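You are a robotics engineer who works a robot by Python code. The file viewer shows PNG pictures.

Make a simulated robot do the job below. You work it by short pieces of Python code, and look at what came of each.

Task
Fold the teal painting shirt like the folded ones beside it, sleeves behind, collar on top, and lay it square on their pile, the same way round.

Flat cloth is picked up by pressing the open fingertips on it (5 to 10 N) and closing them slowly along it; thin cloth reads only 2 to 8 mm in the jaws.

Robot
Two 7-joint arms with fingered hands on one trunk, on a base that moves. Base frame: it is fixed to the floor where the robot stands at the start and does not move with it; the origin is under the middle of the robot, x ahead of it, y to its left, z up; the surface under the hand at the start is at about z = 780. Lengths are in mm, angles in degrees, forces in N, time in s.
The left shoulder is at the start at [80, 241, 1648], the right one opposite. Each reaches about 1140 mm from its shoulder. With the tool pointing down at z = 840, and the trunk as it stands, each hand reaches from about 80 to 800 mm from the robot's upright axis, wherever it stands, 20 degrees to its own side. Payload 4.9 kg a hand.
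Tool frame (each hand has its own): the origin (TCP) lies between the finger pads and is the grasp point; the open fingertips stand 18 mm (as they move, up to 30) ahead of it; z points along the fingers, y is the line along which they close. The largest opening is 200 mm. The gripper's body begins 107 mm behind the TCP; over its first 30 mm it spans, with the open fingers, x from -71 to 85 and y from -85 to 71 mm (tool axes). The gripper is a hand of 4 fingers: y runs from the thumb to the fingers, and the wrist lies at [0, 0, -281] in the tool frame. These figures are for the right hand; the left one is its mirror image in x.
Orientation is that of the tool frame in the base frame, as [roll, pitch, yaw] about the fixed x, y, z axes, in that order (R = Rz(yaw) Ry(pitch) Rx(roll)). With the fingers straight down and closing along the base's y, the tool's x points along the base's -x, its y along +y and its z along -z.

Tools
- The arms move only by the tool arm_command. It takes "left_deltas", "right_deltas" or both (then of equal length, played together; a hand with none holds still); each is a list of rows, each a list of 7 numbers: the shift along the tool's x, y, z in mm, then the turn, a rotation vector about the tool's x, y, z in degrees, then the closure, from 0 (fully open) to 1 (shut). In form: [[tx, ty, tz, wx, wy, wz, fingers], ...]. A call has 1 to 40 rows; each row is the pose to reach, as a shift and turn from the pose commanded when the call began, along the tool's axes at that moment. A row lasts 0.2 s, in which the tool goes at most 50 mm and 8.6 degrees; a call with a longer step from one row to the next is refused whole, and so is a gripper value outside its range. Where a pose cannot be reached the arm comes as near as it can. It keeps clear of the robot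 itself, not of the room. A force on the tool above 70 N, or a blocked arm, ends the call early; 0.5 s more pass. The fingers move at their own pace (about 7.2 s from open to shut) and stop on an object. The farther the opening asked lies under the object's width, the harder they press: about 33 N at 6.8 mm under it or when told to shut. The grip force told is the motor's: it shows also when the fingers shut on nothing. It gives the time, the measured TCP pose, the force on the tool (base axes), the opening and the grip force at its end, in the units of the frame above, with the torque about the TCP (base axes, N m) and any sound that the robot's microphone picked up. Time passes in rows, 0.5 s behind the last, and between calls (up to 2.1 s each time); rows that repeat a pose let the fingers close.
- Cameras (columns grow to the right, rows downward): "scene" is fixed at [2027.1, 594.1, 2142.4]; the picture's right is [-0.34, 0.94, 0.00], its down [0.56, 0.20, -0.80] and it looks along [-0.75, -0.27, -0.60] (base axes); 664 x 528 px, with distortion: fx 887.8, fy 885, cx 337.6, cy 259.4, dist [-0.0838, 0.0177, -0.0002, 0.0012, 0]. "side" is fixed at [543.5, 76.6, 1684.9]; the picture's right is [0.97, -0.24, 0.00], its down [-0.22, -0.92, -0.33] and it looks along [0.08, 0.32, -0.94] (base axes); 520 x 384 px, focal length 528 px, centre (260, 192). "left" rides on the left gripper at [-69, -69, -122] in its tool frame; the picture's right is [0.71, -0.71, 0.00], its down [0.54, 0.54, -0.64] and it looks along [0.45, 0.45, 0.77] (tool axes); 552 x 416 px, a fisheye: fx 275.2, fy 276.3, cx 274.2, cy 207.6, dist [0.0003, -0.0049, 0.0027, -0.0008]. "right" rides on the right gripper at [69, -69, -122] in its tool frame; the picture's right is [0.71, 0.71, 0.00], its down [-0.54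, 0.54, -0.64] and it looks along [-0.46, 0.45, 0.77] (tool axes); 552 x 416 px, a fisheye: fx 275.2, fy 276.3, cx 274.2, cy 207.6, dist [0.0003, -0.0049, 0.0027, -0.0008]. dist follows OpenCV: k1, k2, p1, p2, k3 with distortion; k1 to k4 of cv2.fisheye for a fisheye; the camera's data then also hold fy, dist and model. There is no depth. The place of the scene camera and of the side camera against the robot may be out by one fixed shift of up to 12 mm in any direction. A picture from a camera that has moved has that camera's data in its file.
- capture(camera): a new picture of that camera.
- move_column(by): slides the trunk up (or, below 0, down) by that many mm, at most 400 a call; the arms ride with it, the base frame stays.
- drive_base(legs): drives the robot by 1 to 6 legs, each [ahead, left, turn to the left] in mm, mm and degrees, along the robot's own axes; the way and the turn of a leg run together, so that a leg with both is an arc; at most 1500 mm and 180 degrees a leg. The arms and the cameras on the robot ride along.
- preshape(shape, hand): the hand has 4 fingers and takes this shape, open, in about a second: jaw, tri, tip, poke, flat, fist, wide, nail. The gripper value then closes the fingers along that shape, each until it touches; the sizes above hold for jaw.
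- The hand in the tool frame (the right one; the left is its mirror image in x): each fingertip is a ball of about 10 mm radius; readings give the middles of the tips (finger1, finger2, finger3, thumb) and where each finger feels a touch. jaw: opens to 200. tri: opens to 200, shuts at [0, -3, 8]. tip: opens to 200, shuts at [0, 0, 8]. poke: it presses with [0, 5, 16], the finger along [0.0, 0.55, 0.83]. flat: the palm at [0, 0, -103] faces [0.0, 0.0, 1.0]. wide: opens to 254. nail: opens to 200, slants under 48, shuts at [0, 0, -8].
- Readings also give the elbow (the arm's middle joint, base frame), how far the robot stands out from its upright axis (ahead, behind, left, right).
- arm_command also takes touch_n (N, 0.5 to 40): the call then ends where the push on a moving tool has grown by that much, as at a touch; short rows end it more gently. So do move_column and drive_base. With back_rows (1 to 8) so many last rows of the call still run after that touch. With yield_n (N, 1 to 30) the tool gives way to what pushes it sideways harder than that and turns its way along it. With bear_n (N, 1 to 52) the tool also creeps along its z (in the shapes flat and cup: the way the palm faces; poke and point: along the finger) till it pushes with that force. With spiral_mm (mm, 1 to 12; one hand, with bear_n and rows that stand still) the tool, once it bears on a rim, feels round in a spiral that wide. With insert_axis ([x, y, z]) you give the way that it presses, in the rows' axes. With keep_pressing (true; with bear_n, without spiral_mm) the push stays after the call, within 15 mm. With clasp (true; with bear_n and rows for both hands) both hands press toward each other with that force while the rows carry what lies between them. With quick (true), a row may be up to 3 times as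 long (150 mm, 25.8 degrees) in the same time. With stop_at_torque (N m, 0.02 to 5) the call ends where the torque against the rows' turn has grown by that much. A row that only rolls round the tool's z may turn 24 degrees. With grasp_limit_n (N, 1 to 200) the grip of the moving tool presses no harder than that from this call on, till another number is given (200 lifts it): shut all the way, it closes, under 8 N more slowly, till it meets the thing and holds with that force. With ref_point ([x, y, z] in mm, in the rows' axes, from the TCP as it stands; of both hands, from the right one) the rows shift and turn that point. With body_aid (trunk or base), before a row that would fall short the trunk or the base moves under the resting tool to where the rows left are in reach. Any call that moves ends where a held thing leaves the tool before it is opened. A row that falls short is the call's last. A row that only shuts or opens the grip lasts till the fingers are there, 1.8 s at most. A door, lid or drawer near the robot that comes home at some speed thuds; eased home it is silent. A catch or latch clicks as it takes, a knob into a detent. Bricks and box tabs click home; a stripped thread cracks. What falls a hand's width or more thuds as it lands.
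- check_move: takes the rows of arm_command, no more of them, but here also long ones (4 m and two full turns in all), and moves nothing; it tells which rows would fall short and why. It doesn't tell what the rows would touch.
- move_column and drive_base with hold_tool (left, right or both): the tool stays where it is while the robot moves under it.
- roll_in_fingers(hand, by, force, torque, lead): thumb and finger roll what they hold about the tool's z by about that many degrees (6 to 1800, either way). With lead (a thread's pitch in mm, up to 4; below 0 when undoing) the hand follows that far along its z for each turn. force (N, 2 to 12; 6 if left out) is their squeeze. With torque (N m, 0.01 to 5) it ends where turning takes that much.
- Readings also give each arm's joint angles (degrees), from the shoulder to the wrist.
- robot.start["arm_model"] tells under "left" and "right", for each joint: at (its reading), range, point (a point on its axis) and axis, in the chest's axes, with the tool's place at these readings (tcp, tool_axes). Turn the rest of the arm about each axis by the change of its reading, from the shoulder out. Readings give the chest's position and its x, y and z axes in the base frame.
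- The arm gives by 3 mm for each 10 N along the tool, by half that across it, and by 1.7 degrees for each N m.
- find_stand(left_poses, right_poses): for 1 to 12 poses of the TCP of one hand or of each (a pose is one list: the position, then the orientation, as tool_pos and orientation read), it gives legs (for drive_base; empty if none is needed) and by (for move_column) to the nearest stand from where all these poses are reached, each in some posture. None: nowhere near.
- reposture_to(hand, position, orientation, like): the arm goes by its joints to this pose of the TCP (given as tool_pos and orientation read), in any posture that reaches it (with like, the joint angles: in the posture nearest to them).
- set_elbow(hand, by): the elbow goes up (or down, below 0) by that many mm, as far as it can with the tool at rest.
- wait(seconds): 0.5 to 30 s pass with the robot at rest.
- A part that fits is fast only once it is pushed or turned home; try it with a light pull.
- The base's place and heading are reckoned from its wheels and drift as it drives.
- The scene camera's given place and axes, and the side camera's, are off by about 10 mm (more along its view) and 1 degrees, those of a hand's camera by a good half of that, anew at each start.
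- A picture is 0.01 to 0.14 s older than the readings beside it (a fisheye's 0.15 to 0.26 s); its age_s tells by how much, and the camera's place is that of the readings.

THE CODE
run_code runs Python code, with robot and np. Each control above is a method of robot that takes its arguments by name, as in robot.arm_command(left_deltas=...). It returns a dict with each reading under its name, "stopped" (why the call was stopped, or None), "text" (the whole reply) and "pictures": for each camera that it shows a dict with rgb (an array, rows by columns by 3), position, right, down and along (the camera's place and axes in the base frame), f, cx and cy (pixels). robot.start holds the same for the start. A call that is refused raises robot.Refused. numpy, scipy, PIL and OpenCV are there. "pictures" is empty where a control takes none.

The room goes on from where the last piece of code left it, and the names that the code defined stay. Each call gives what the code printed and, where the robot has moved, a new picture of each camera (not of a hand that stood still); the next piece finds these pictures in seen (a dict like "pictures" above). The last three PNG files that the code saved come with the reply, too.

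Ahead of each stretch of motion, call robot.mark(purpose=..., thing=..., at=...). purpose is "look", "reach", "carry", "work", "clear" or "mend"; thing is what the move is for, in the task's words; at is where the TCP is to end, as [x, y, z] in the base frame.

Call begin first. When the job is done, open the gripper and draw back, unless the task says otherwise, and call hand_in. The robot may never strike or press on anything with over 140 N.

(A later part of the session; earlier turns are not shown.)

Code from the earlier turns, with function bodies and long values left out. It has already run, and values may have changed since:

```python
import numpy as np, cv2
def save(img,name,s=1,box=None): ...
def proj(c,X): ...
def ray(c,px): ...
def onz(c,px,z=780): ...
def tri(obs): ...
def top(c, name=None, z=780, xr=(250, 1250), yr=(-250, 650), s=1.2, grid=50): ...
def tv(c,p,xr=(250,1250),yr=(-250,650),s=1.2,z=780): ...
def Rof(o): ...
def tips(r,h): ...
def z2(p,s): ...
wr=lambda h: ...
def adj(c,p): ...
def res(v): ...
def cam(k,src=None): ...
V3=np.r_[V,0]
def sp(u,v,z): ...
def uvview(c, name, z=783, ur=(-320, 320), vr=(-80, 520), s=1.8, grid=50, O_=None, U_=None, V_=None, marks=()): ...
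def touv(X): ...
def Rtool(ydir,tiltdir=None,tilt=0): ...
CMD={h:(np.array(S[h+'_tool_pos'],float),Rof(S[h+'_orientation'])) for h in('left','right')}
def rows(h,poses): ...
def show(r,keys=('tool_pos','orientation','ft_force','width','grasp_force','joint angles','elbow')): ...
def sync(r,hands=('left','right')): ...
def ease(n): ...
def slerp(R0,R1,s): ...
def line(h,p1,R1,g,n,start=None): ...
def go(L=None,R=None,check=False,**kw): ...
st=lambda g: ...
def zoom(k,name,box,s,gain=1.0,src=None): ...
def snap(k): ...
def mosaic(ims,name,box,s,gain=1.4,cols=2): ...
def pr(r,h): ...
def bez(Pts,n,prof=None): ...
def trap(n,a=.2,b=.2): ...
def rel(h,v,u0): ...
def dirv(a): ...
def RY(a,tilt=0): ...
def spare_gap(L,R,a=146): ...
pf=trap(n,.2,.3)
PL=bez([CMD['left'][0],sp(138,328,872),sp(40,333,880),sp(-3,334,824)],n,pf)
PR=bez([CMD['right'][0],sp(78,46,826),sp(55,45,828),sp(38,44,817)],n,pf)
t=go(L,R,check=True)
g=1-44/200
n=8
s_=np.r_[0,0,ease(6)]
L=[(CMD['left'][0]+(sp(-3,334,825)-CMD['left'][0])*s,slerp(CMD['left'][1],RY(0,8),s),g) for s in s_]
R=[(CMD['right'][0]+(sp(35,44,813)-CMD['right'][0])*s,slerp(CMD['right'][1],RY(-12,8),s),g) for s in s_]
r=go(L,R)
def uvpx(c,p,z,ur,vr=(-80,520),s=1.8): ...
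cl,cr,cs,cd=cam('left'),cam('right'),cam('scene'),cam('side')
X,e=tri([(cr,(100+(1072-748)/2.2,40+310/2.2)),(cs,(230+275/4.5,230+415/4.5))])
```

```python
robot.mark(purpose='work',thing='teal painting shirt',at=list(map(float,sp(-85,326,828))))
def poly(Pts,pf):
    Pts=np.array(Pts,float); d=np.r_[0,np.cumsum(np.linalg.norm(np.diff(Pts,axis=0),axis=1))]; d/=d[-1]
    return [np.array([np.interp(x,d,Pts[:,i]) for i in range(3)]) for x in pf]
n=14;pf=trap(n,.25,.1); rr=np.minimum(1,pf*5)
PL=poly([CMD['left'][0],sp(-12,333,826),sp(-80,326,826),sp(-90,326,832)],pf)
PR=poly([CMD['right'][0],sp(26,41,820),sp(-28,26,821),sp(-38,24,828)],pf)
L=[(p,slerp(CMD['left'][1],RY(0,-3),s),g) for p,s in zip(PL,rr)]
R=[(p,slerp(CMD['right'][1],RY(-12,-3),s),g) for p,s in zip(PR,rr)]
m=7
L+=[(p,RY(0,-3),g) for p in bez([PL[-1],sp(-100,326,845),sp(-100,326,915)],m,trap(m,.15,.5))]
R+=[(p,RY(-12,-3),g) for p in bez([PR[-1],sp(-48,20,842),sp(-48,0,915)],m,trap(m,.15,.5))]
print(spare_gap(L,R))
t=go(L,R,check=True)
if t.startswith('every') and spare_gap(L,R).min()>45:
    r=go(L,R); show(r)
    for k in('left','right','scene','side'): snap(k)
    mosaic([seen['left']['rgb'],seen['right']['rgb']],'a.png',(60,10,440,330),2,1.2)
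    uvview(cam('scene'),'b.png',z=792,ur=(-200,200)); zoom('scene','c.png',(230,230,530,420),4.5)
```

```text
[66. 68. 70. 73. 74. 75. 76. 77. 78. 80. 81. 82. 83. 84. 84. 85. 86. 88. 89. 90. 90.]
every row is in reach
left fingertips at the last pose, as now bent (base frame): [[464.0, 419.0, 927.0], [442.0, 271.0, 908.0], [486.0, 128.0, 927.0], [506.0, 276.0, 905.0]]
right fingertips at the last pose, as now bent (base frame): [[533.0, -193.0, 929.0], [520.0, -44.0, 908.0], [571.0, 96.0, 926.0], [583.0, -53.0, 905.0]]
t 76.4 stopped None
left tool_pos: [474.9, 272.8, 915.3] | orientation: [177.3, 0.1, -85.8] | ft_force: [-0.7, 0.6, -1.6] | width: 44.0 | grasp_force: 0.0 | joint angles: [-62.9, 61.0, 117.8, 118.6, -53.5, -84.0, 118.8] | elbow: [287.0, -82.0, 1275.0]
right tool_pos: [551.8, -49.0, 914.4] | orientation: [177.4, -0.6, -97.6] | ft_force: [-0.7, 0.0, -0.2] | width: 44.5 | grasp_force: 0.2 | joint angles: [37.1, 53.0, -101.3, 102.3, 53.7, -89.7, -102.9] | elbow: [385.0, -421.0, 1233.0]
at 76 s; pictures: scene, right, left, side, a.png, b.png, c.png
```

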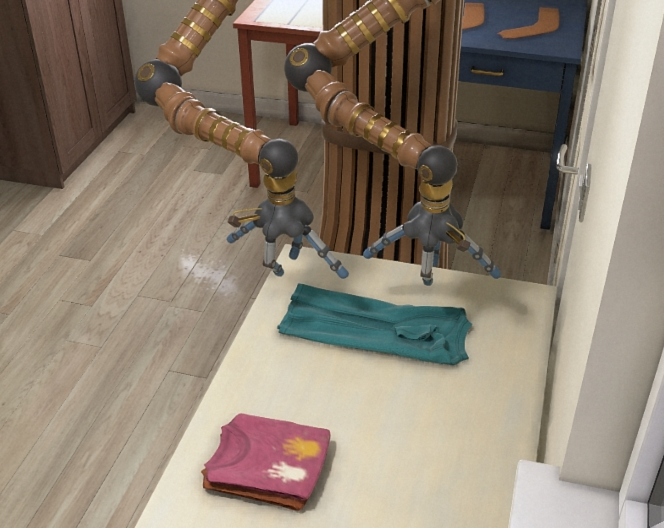

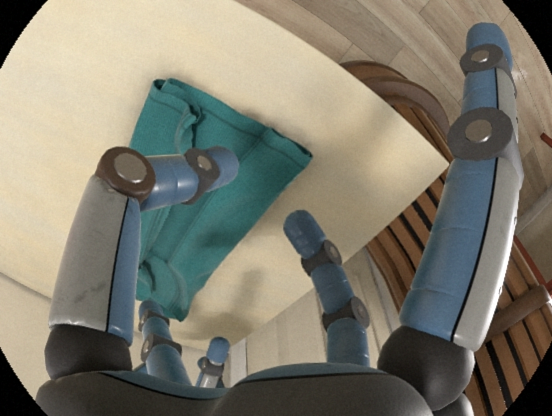

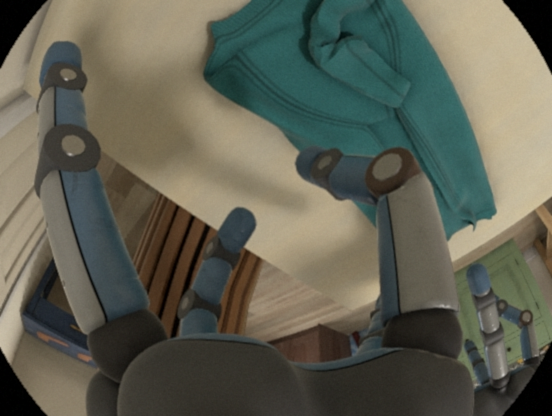

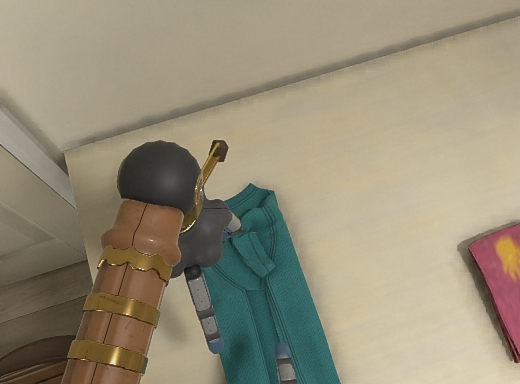

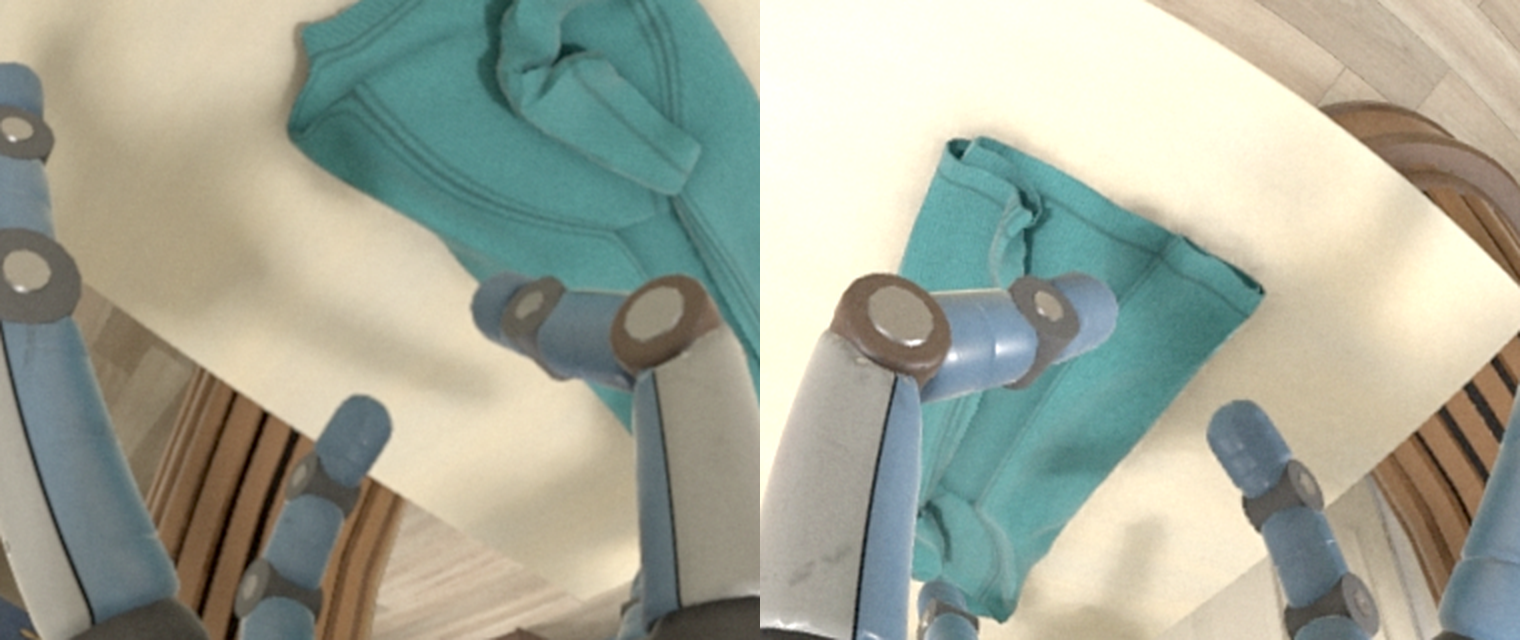

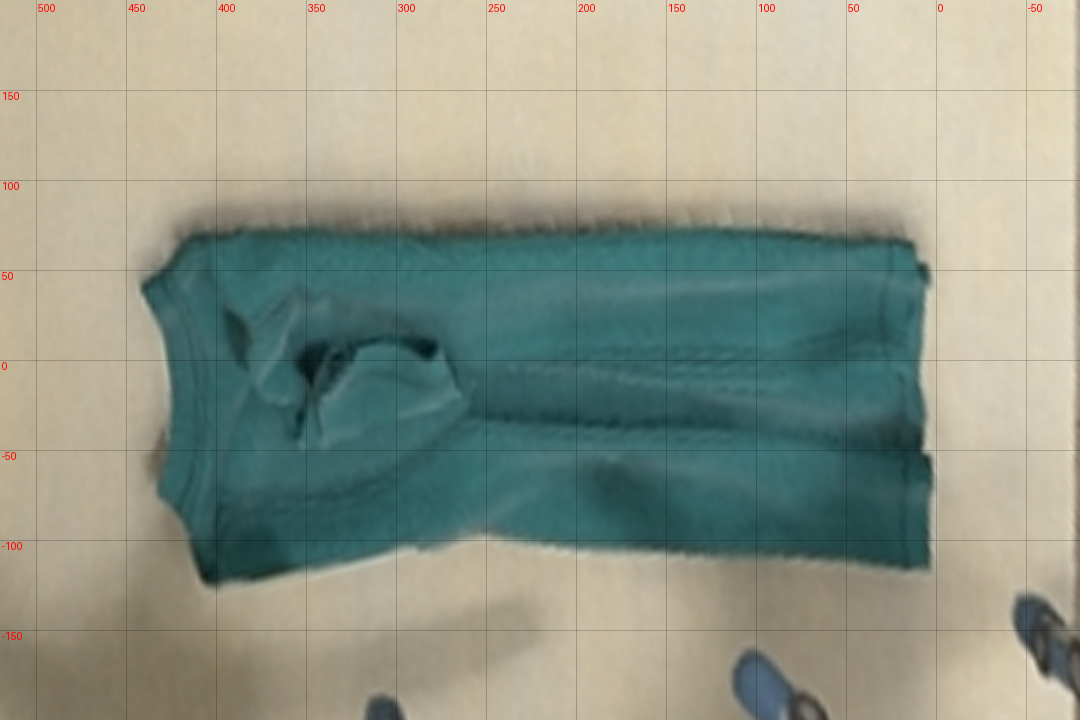

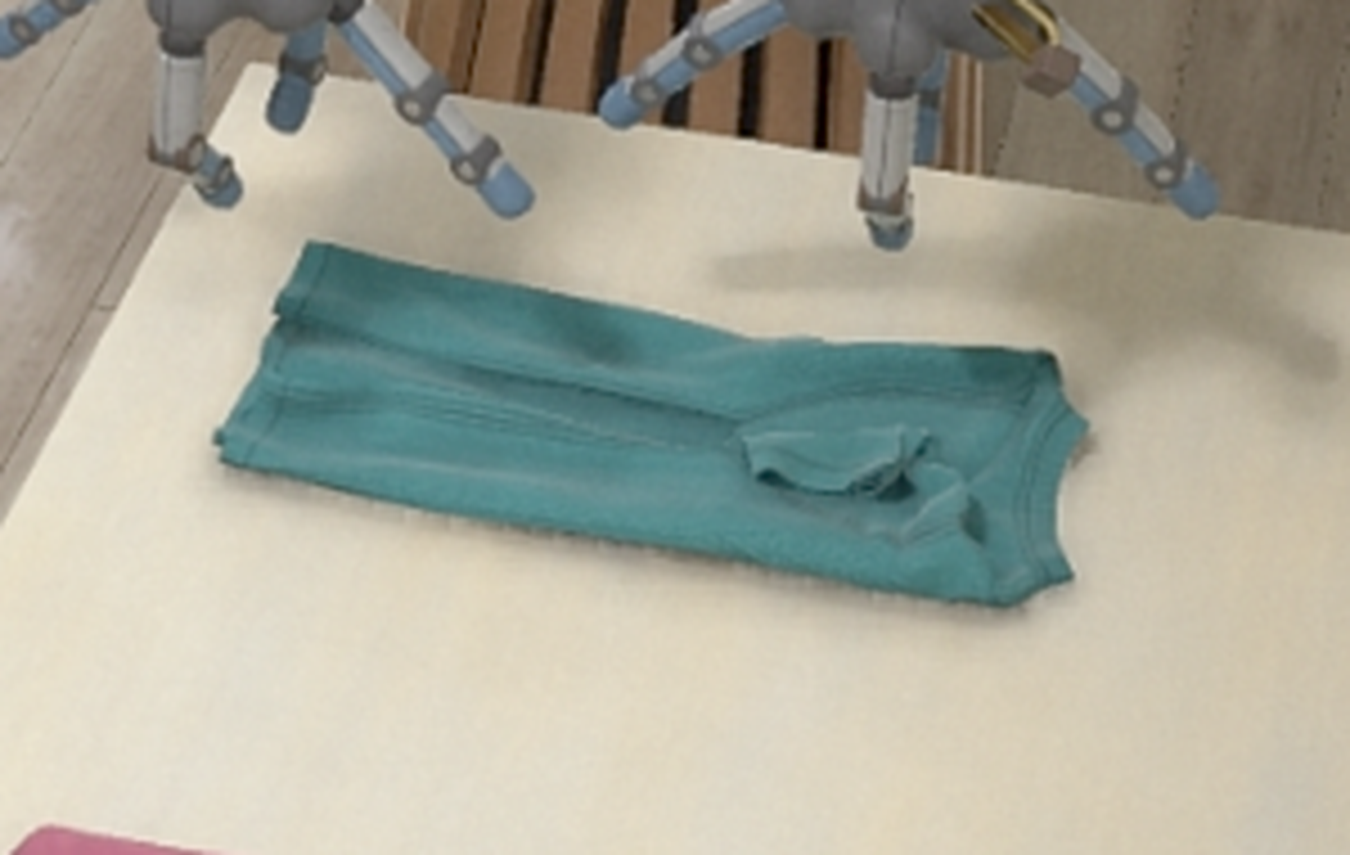

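```python
cl,cr,cs,cd=cam('left'),cam('right'),cam('scene'),cam('side')
zoom('side','a.png',(200,175,320,305),9,1.5); zoom('scene','b.png',(370,300,480,375),11); zoom('left','c.png',(280,0,440,130),8,1.3)
```

```text
at 76 s; pictures: a.png, b.png, c.png
```

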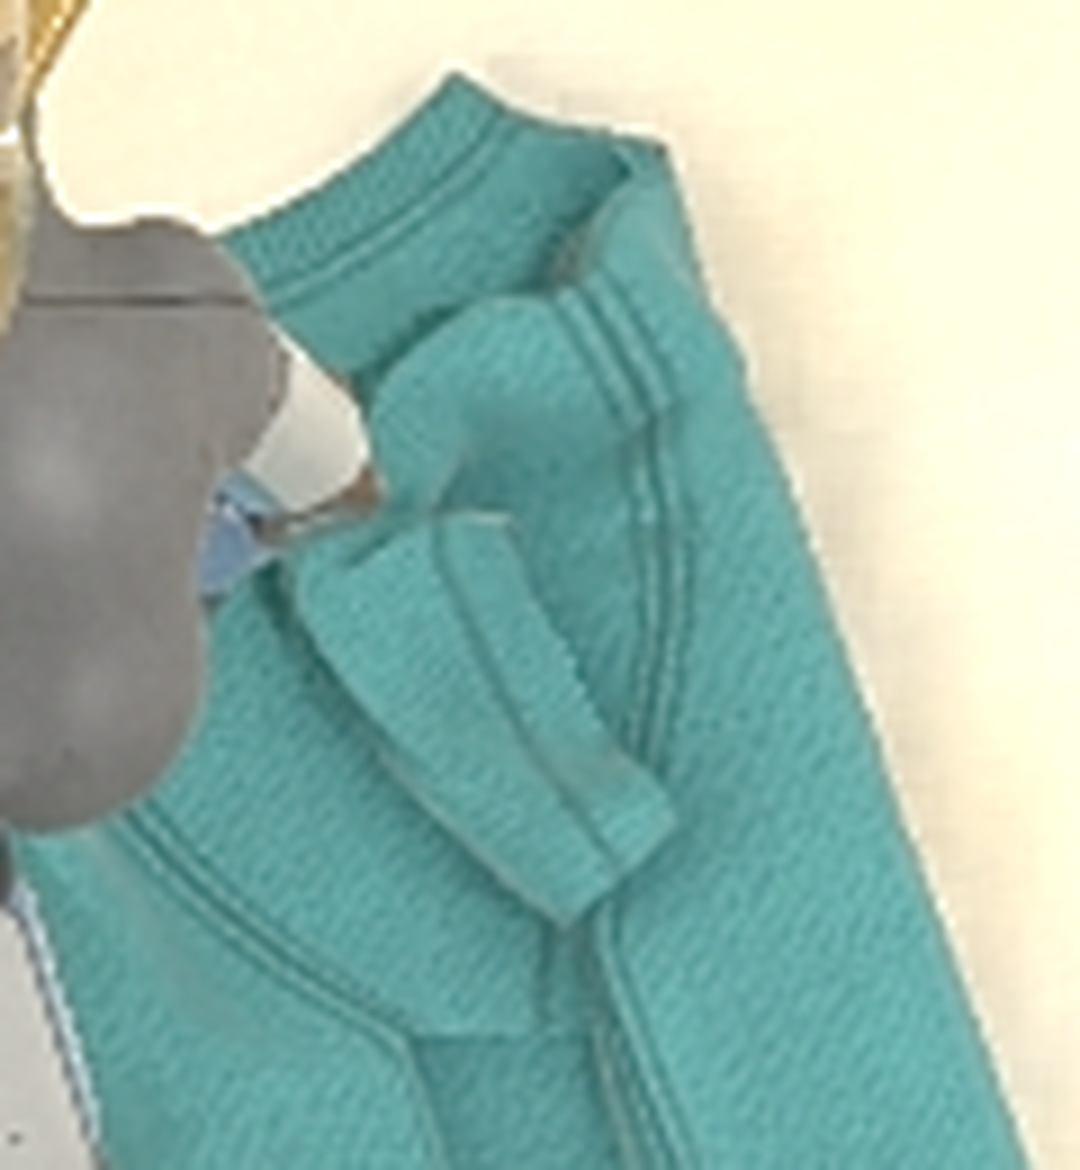

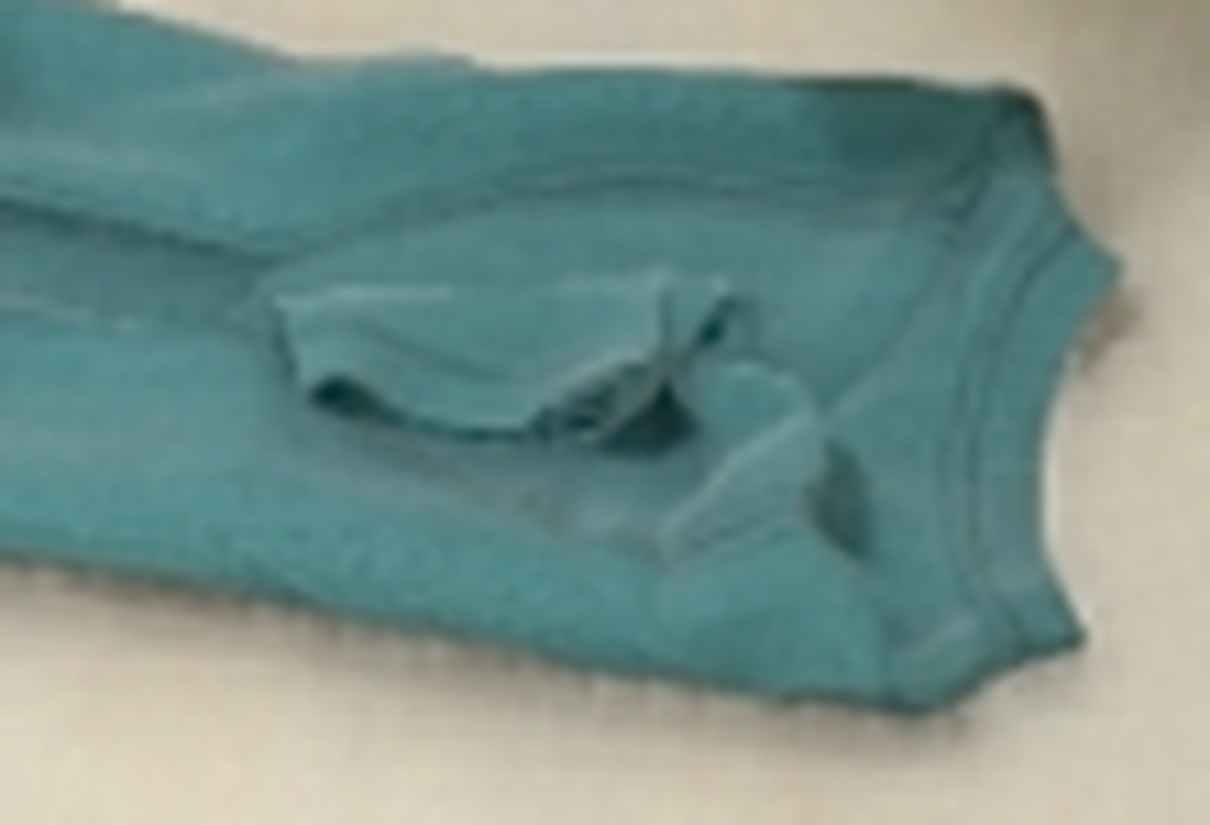

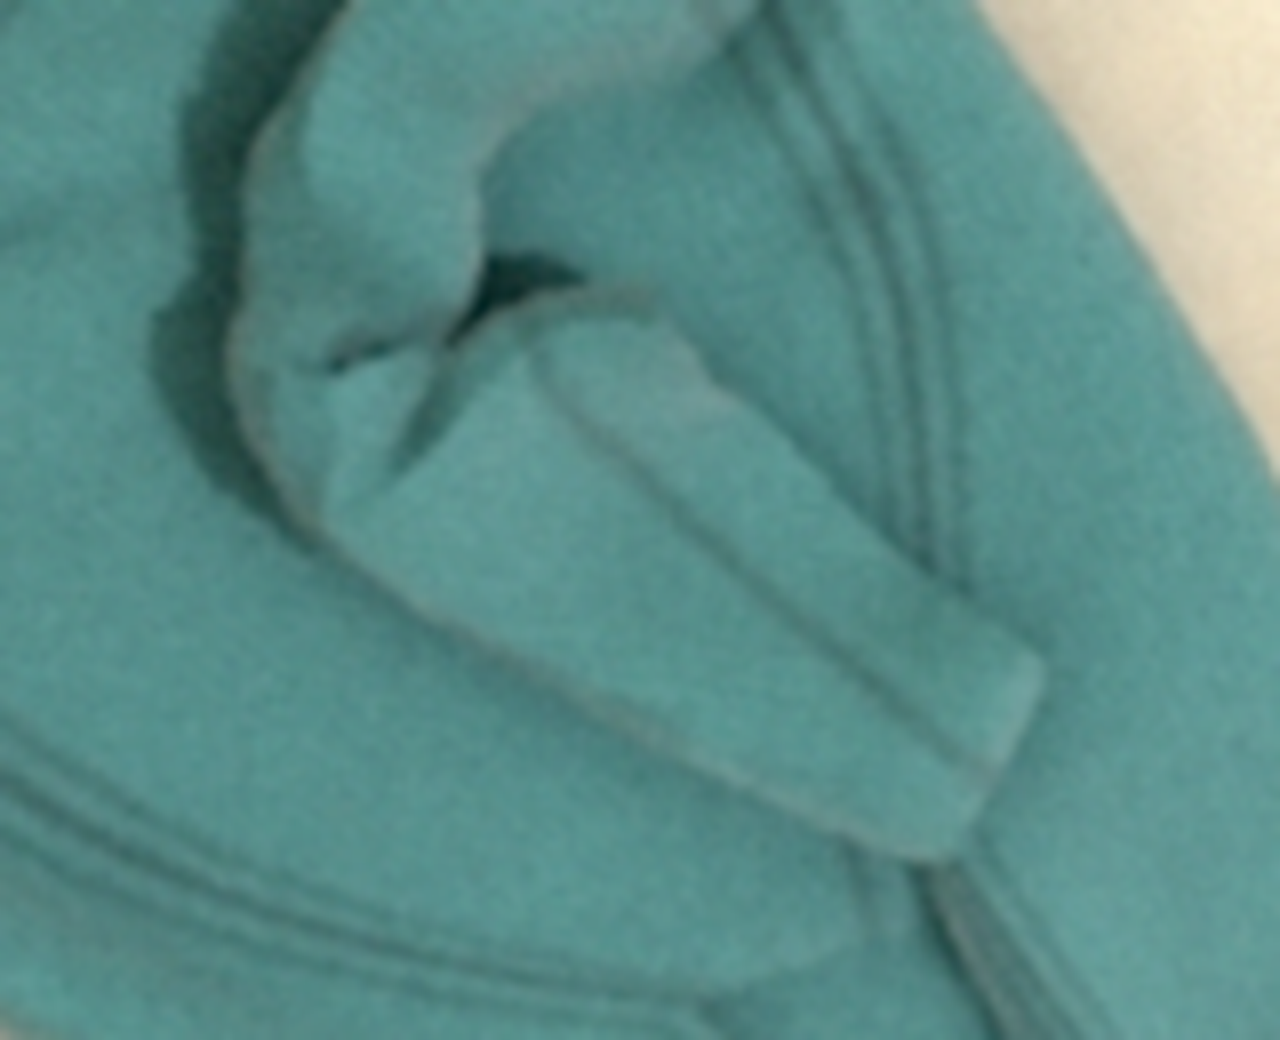

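```python
def zp(p,s,o): return z2(p,s)+np.array(o)
for n_,a,b in [('cuff low',(675,815),(300,385)),('apex low',(570,925),(278,300)),('cuff mid',(560,650),(500,428)),('cuff tip',(510,515),(610,385)),('seam',(655,560),(570,510)),('seam top',(590,285),(805,515)),('armpit1',(405,1045),(265,262)),('collar',(455,72),(1085,637))]:
    X,e=tri([(cd,zp(a,9,(200,175))),(cs,zp(b,11,(370,300)))]); print(n_,touv(X),e)
```

```text
cuff low [ 24.  279.3 809.7] [array([0.5, 0.7]), array([ 0.6, -0.1])]
apex low [ -1.3 267.8 808.1] [array([-0.1, -0.1]), array([-0.1,  0. ])]
cuff mid [ 14.2 318.6 798.2] [array([0.3, 0.4]), array([ 0.4, -0. ])]
cuff tip [ 12.7 341.4 814.3] [array([0.7, 1. ]), array([ 0.9, -0.2])]
seam [ 35.8 333.4 797.5] [array([-1. , -1.4]), array([-1.3,  0.3])]
seam top [ 40.5 383.1 812.5] [array([-0.3, -0.5]), array([-0.4,  0.1])]
armpit1 [-36.4 258.9 786.5] [array([0.2, 0.2]), array([ 0.2, -0. ])]
collar [ 31.9 441.3 785.1] [array([-0. , -0.1]), array([-0.,  0.])]
at 76 s; pictures: none, as the robot has not moved
```

```python
sync(r)
RB=Rtool(V3)
robot.mark(purpose='work',thing='teal painting shirt',at=list(map(float,sp(43,309,816))))
gs=1-36/200
n=17;pf=trap(n,.25,.35); rr=np.minimum(1,trap(n,.2,.2)*1.15)
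PL=bez([CMD['left'][0],sp(20,312,915),sp(45,309,890),sp(43,309,816)],n,pf)
L=[(p,slerp(CMD['left'][1],RB,s),gs) for p,s in zip(PL,rr)]
pR=np.array([470.,-390,960])
R=[(CMD['right'][0]+(pR-CMD['right'][0])*s,CMD['right'][1],g) for s in trap(n,.25,.35)]
print(spare_gap(L,R))
t=go(L,R,check=True)
if t.startswith('every') and spare_gap(L,R).min()>45:
    r=go(L,R); show(r); A=[snap('left')['rgb']]
    if not r['stopped']:
        robot.mark(purpose='work',thing='teal painting shirt',at=list(map(float,sp(-68,312,826))))
        n=13; PL=poly([CMD['left'][0],sp(5,309,816),sp(-25,310,822),sp(-58,312,824),sp(-68,312,828)],trap(n,.2,.25))
        r=go([(p,RB,gs) for p in PL],None); pr(r,'left'); A.append(snap('left')['rgb'])
    for k in('scene','side'): snap(k)
    mosaic(A,'a.png',(130,70,430,320),2.5,1.3); zoom('scene','c.png',(230,230,530,420),4.5)
```

```text
[ 92.  96. 105. 122. 145. 174. 207. 244. 285. 330. 377. 423. 463. 488. 501. 509. 512.]
every row is in reach
left fingertips at the last pose, as now bent (base frame): [[763.0, 279.0, 828.0], [615.0, 299.0, 807.0], [472.0, 256.0, 828.0], [620.0, 236.0, 807.0]]
right fingertips at the last pose, as now bent (base frame): [[452.0, -535.0, 974.0], [439.0, -386.0, 954.0], [490.0, -245.0, 972.0], [502.0, -394.0, 951.0]]
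t 80.3 stopped None
left tool_pos: [617.7, 266.9, 815.0] | orientation: [-180.0, 0.1, -175.2] | ft_force: [0.6, -2.4, -2.0] | width: 36.9 | grasp_force: 0.1 | joint angles: [-54.6, 39.5, 95.2, 88.5, -39.1, -85.4, 56.3] | elbow: [277.0, 36.0, 1162.0]
right tool_pos: [471.2, -389.9, 959.8] | orientation: [177.3, -0.6, -97.6] | ft_force: [0.4, 1.0, 1.0] | width: 44.5 | grasp_force: 0.0 | joint angles: [82.7, 69.3, -115.5, 120.0, 60.6, -82.2, -127.8] | elbow: [169.0, -645.0, 1335.0]
83.2 None tool_pos=[506.9, 261.3, 827.5] ft_force=[0.9, -1.3, -3.5] width=36.9 grasp_force=0.0 fingertips=[[-146.5, 0.2, -13.7], [0.3, 26.5, 8.5], [144.1, -0.4, -11.3], [0.0, -27.6, 8.0]] touch=None
at 83 s; pictures: scene, right, left, side, a.png, c.png
```

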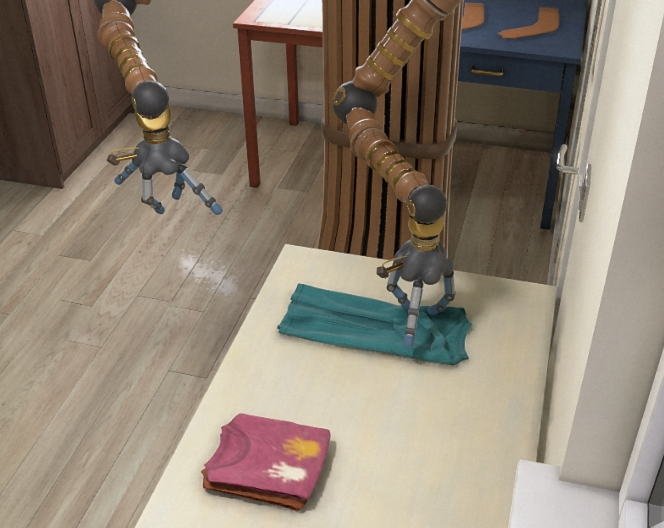

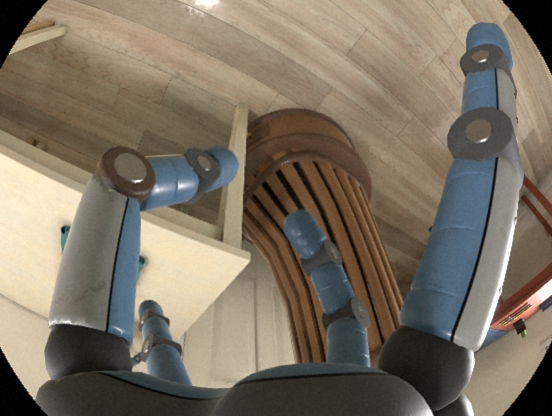

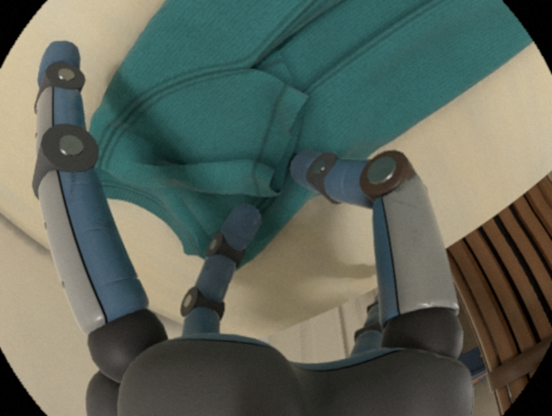

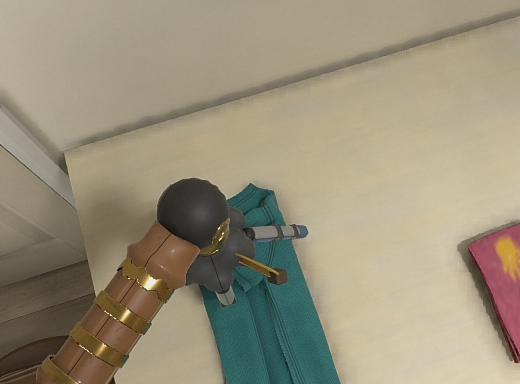

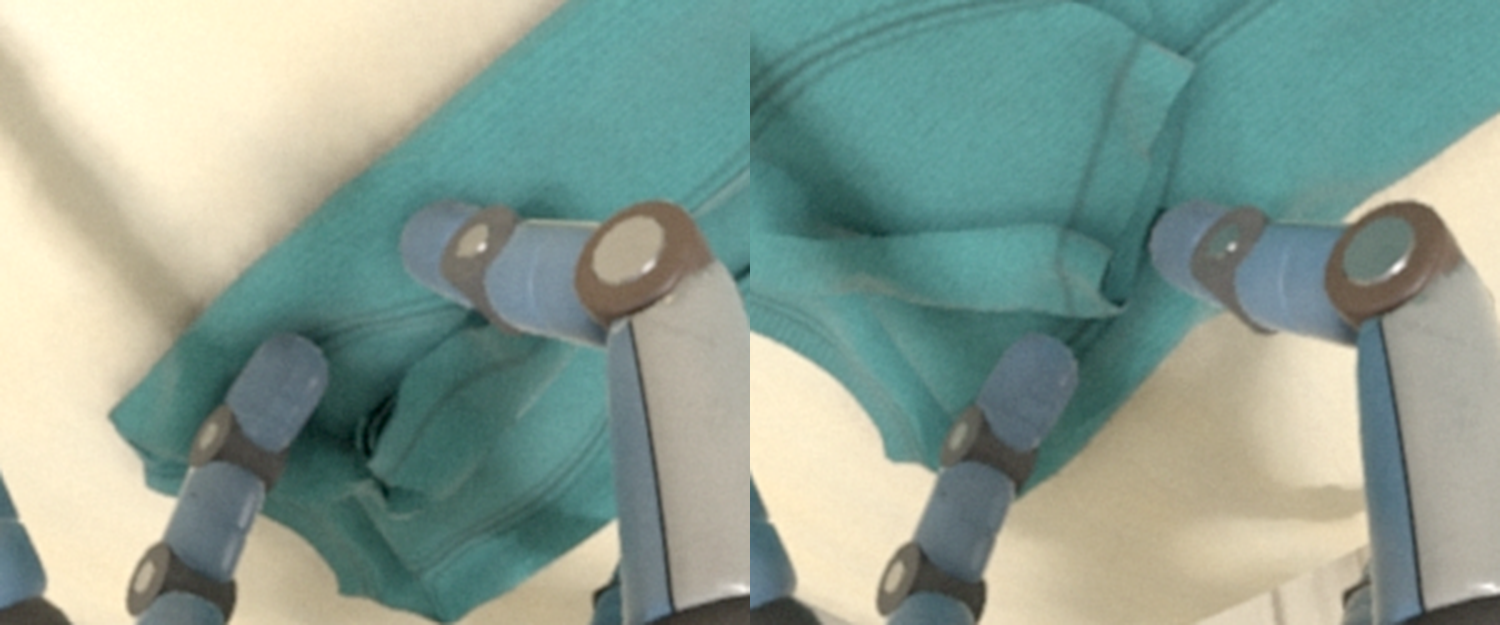

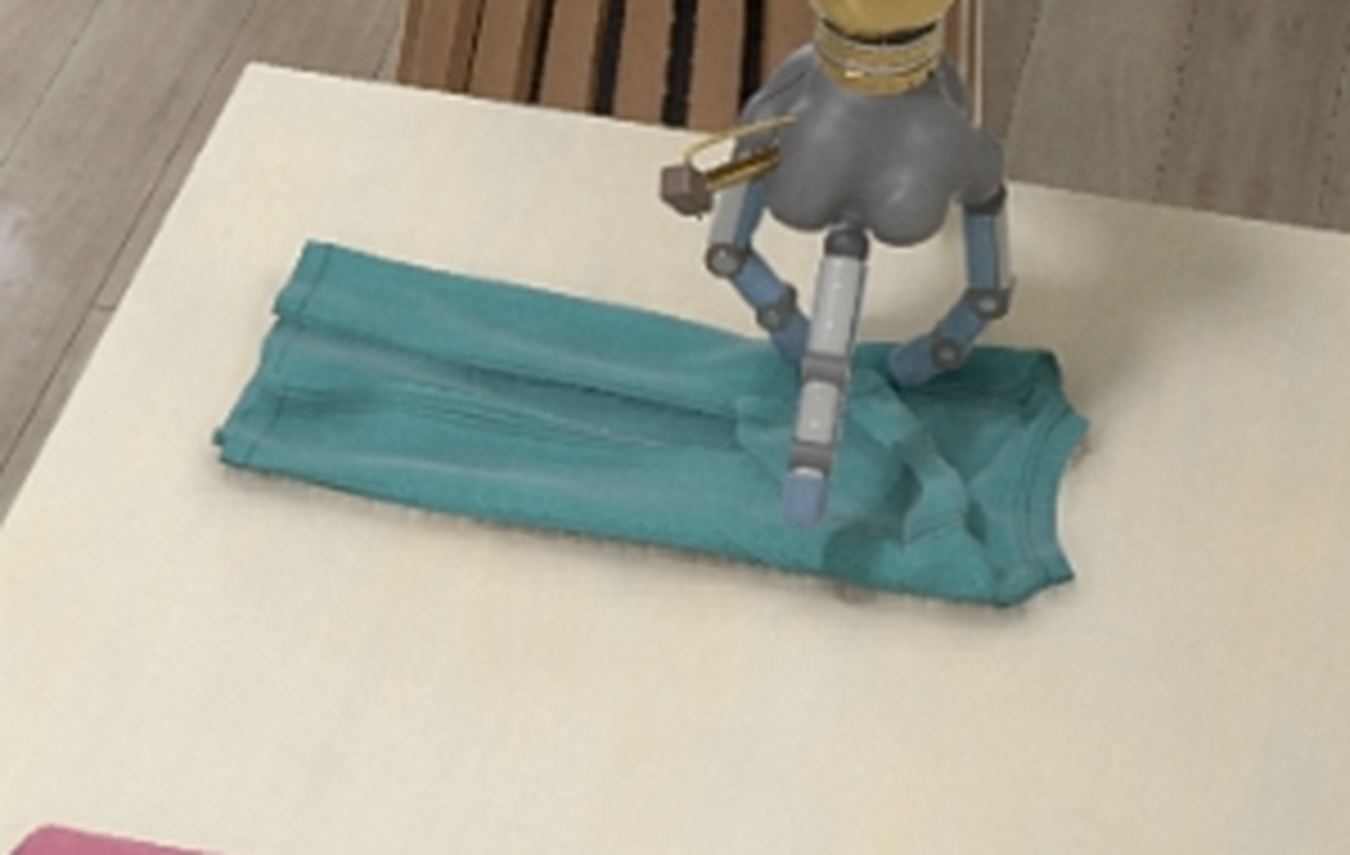

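```python
sync(r,('left',))
uvview(cam('scene'),'a.png',z=790,ur=(-200,200)); uvview(cam('side'),'b.png',z=790,ur=(-200,200)); zoom('right','c.png',(0,0,552,416),2.4)
cr=cam('right')
for n_,p in [('leg foot',(243,106)),('other leg',(62,28)),('base rim',(290,110))]: print(n_,onz(cr,p,0),onz(cr,p,100))
print('top corner',onz(cr,(251,255),780))
```

```text
leg foot [ 349.5 -117.     0. ] [ 366.4 -149.7  100. ]
other leg [1239.6  -39.8    0. ] [1174.1  -79.6  100. ]
base rim [ 181.5 -215.     0. ] [ 214.  -238.7  100. ]
top corner [ 327.5 -161.6  780. ]
at 83 s; pictures: a.png, b.png, c.png
```

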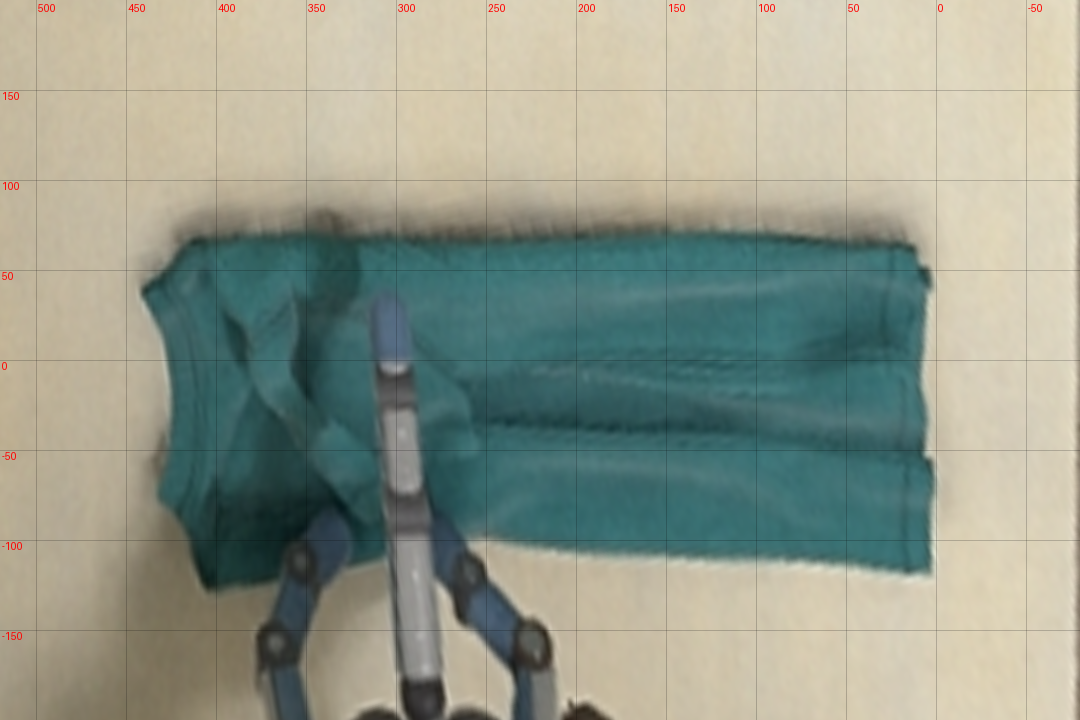

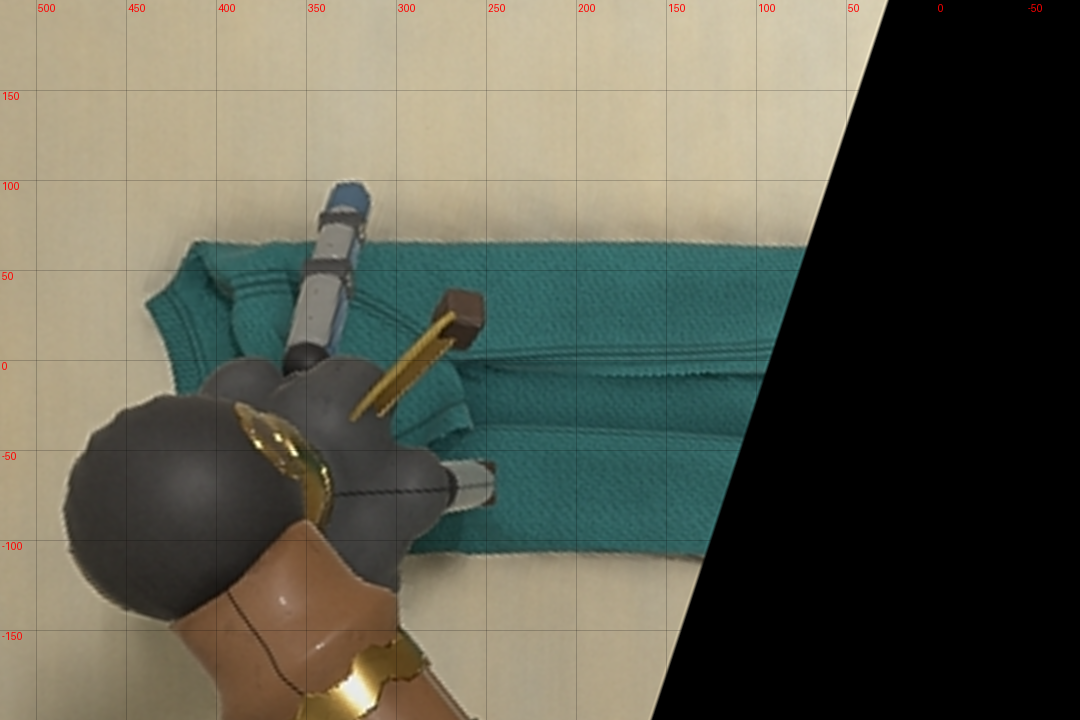

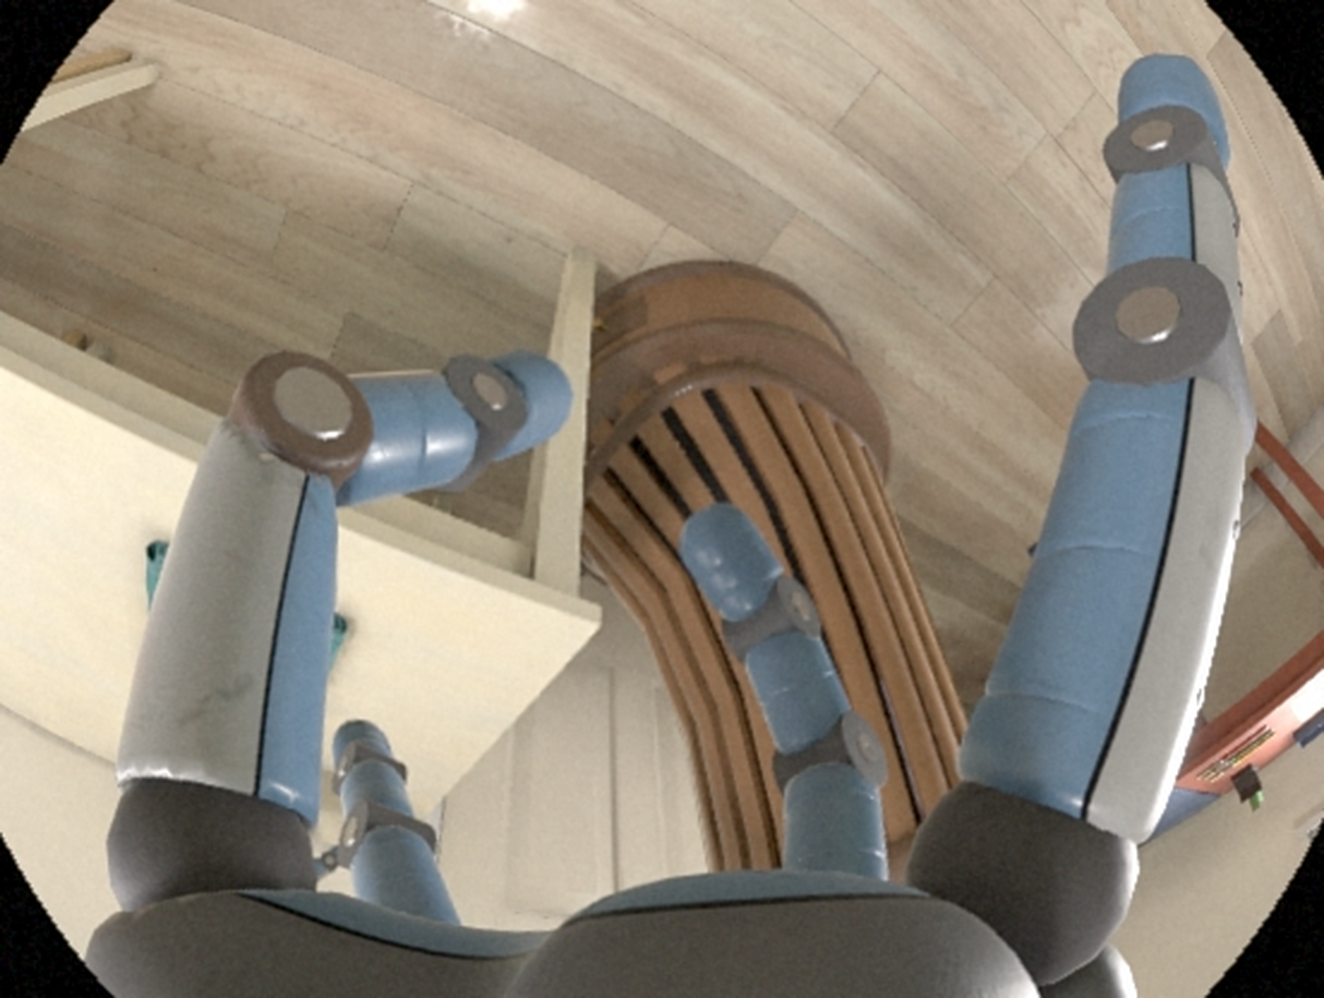

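```python
robot.mark(purpose='reach',thing='teal painting shirt',at=list(map(float,sp(-25,50,801))))
gH=1-60/200
n=15;pf=trap(n,.25,.35)
PL=bez([CMD['left'][0],sp(-68,305,890),sp(-30,70,900),sp(-25,50,860),sp(-25,50,804)],n,pf)
L=[(p,RB,gH) for p in PL]
t=go(L,None,check=True)
go([(sp(-25,76,802),RB,1),(sp(-22,250,940),RB,1),(sp(-20,420,838),Rtool(V3,-V3,12),1)],None,check=True)
if t.startswith('every'):
    r=go(L,None); show(r)
    for k in('left','scene'): snap(k)
    zoom('left','a.png',(100,60,460,320),3.5,1.3)
    uvview(cam('left'),'b.png',z=784,ur=(-140,90),vr=(-30,200),s=4,grid=20,marks=[(-25,10),(-25,90)])
```

```text
every row is in reach
left fingertips at the last pose, as now bent (base frame): [[715.0, 14.0, 818.0], [567.0, 30.0, 796.0], [426.0, -7.0, 816.0], [571.0, -24.0, 796.0]]
every row is in reach
left fingertips at the last pose, as now bent (base frame): [[693.0, 386.0, 851.0], [546.0, 398.0, 824.0], [404.0, 365.0, 849.0], [550.0, 344.0, 835.0]]
t 86.5 stopped None
left tool_pos: [569.2, 2.6, 803.9] | orientation: [179.9, 0.0, -175.7] | ft_force: [0.9, 0.0, 1.5] | width: 61.7 | grasp_force: 0.1 | joint angles: [-80.2, 47.9, 103.2, 86.1, -47.6, -77.4, 78.4] | elbow: [175.0, -73.0, 1202.0]
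right tool_pos: [470.9, -390.3, 959.7] | orientation: [177.3, -0.6, -97.6] | ft_force: [0.7, 1.1, 1.2] | width: 44.5 | grasp_force: 0.0 | joint angles: [82.6, 69.3, -115.5, 120.0, 60.5, -82.3, -127.7] | elbow: [170.0, -645.0, 1335.0]
at 87 s; pictures: scene, left, side, a.png, b.png
```

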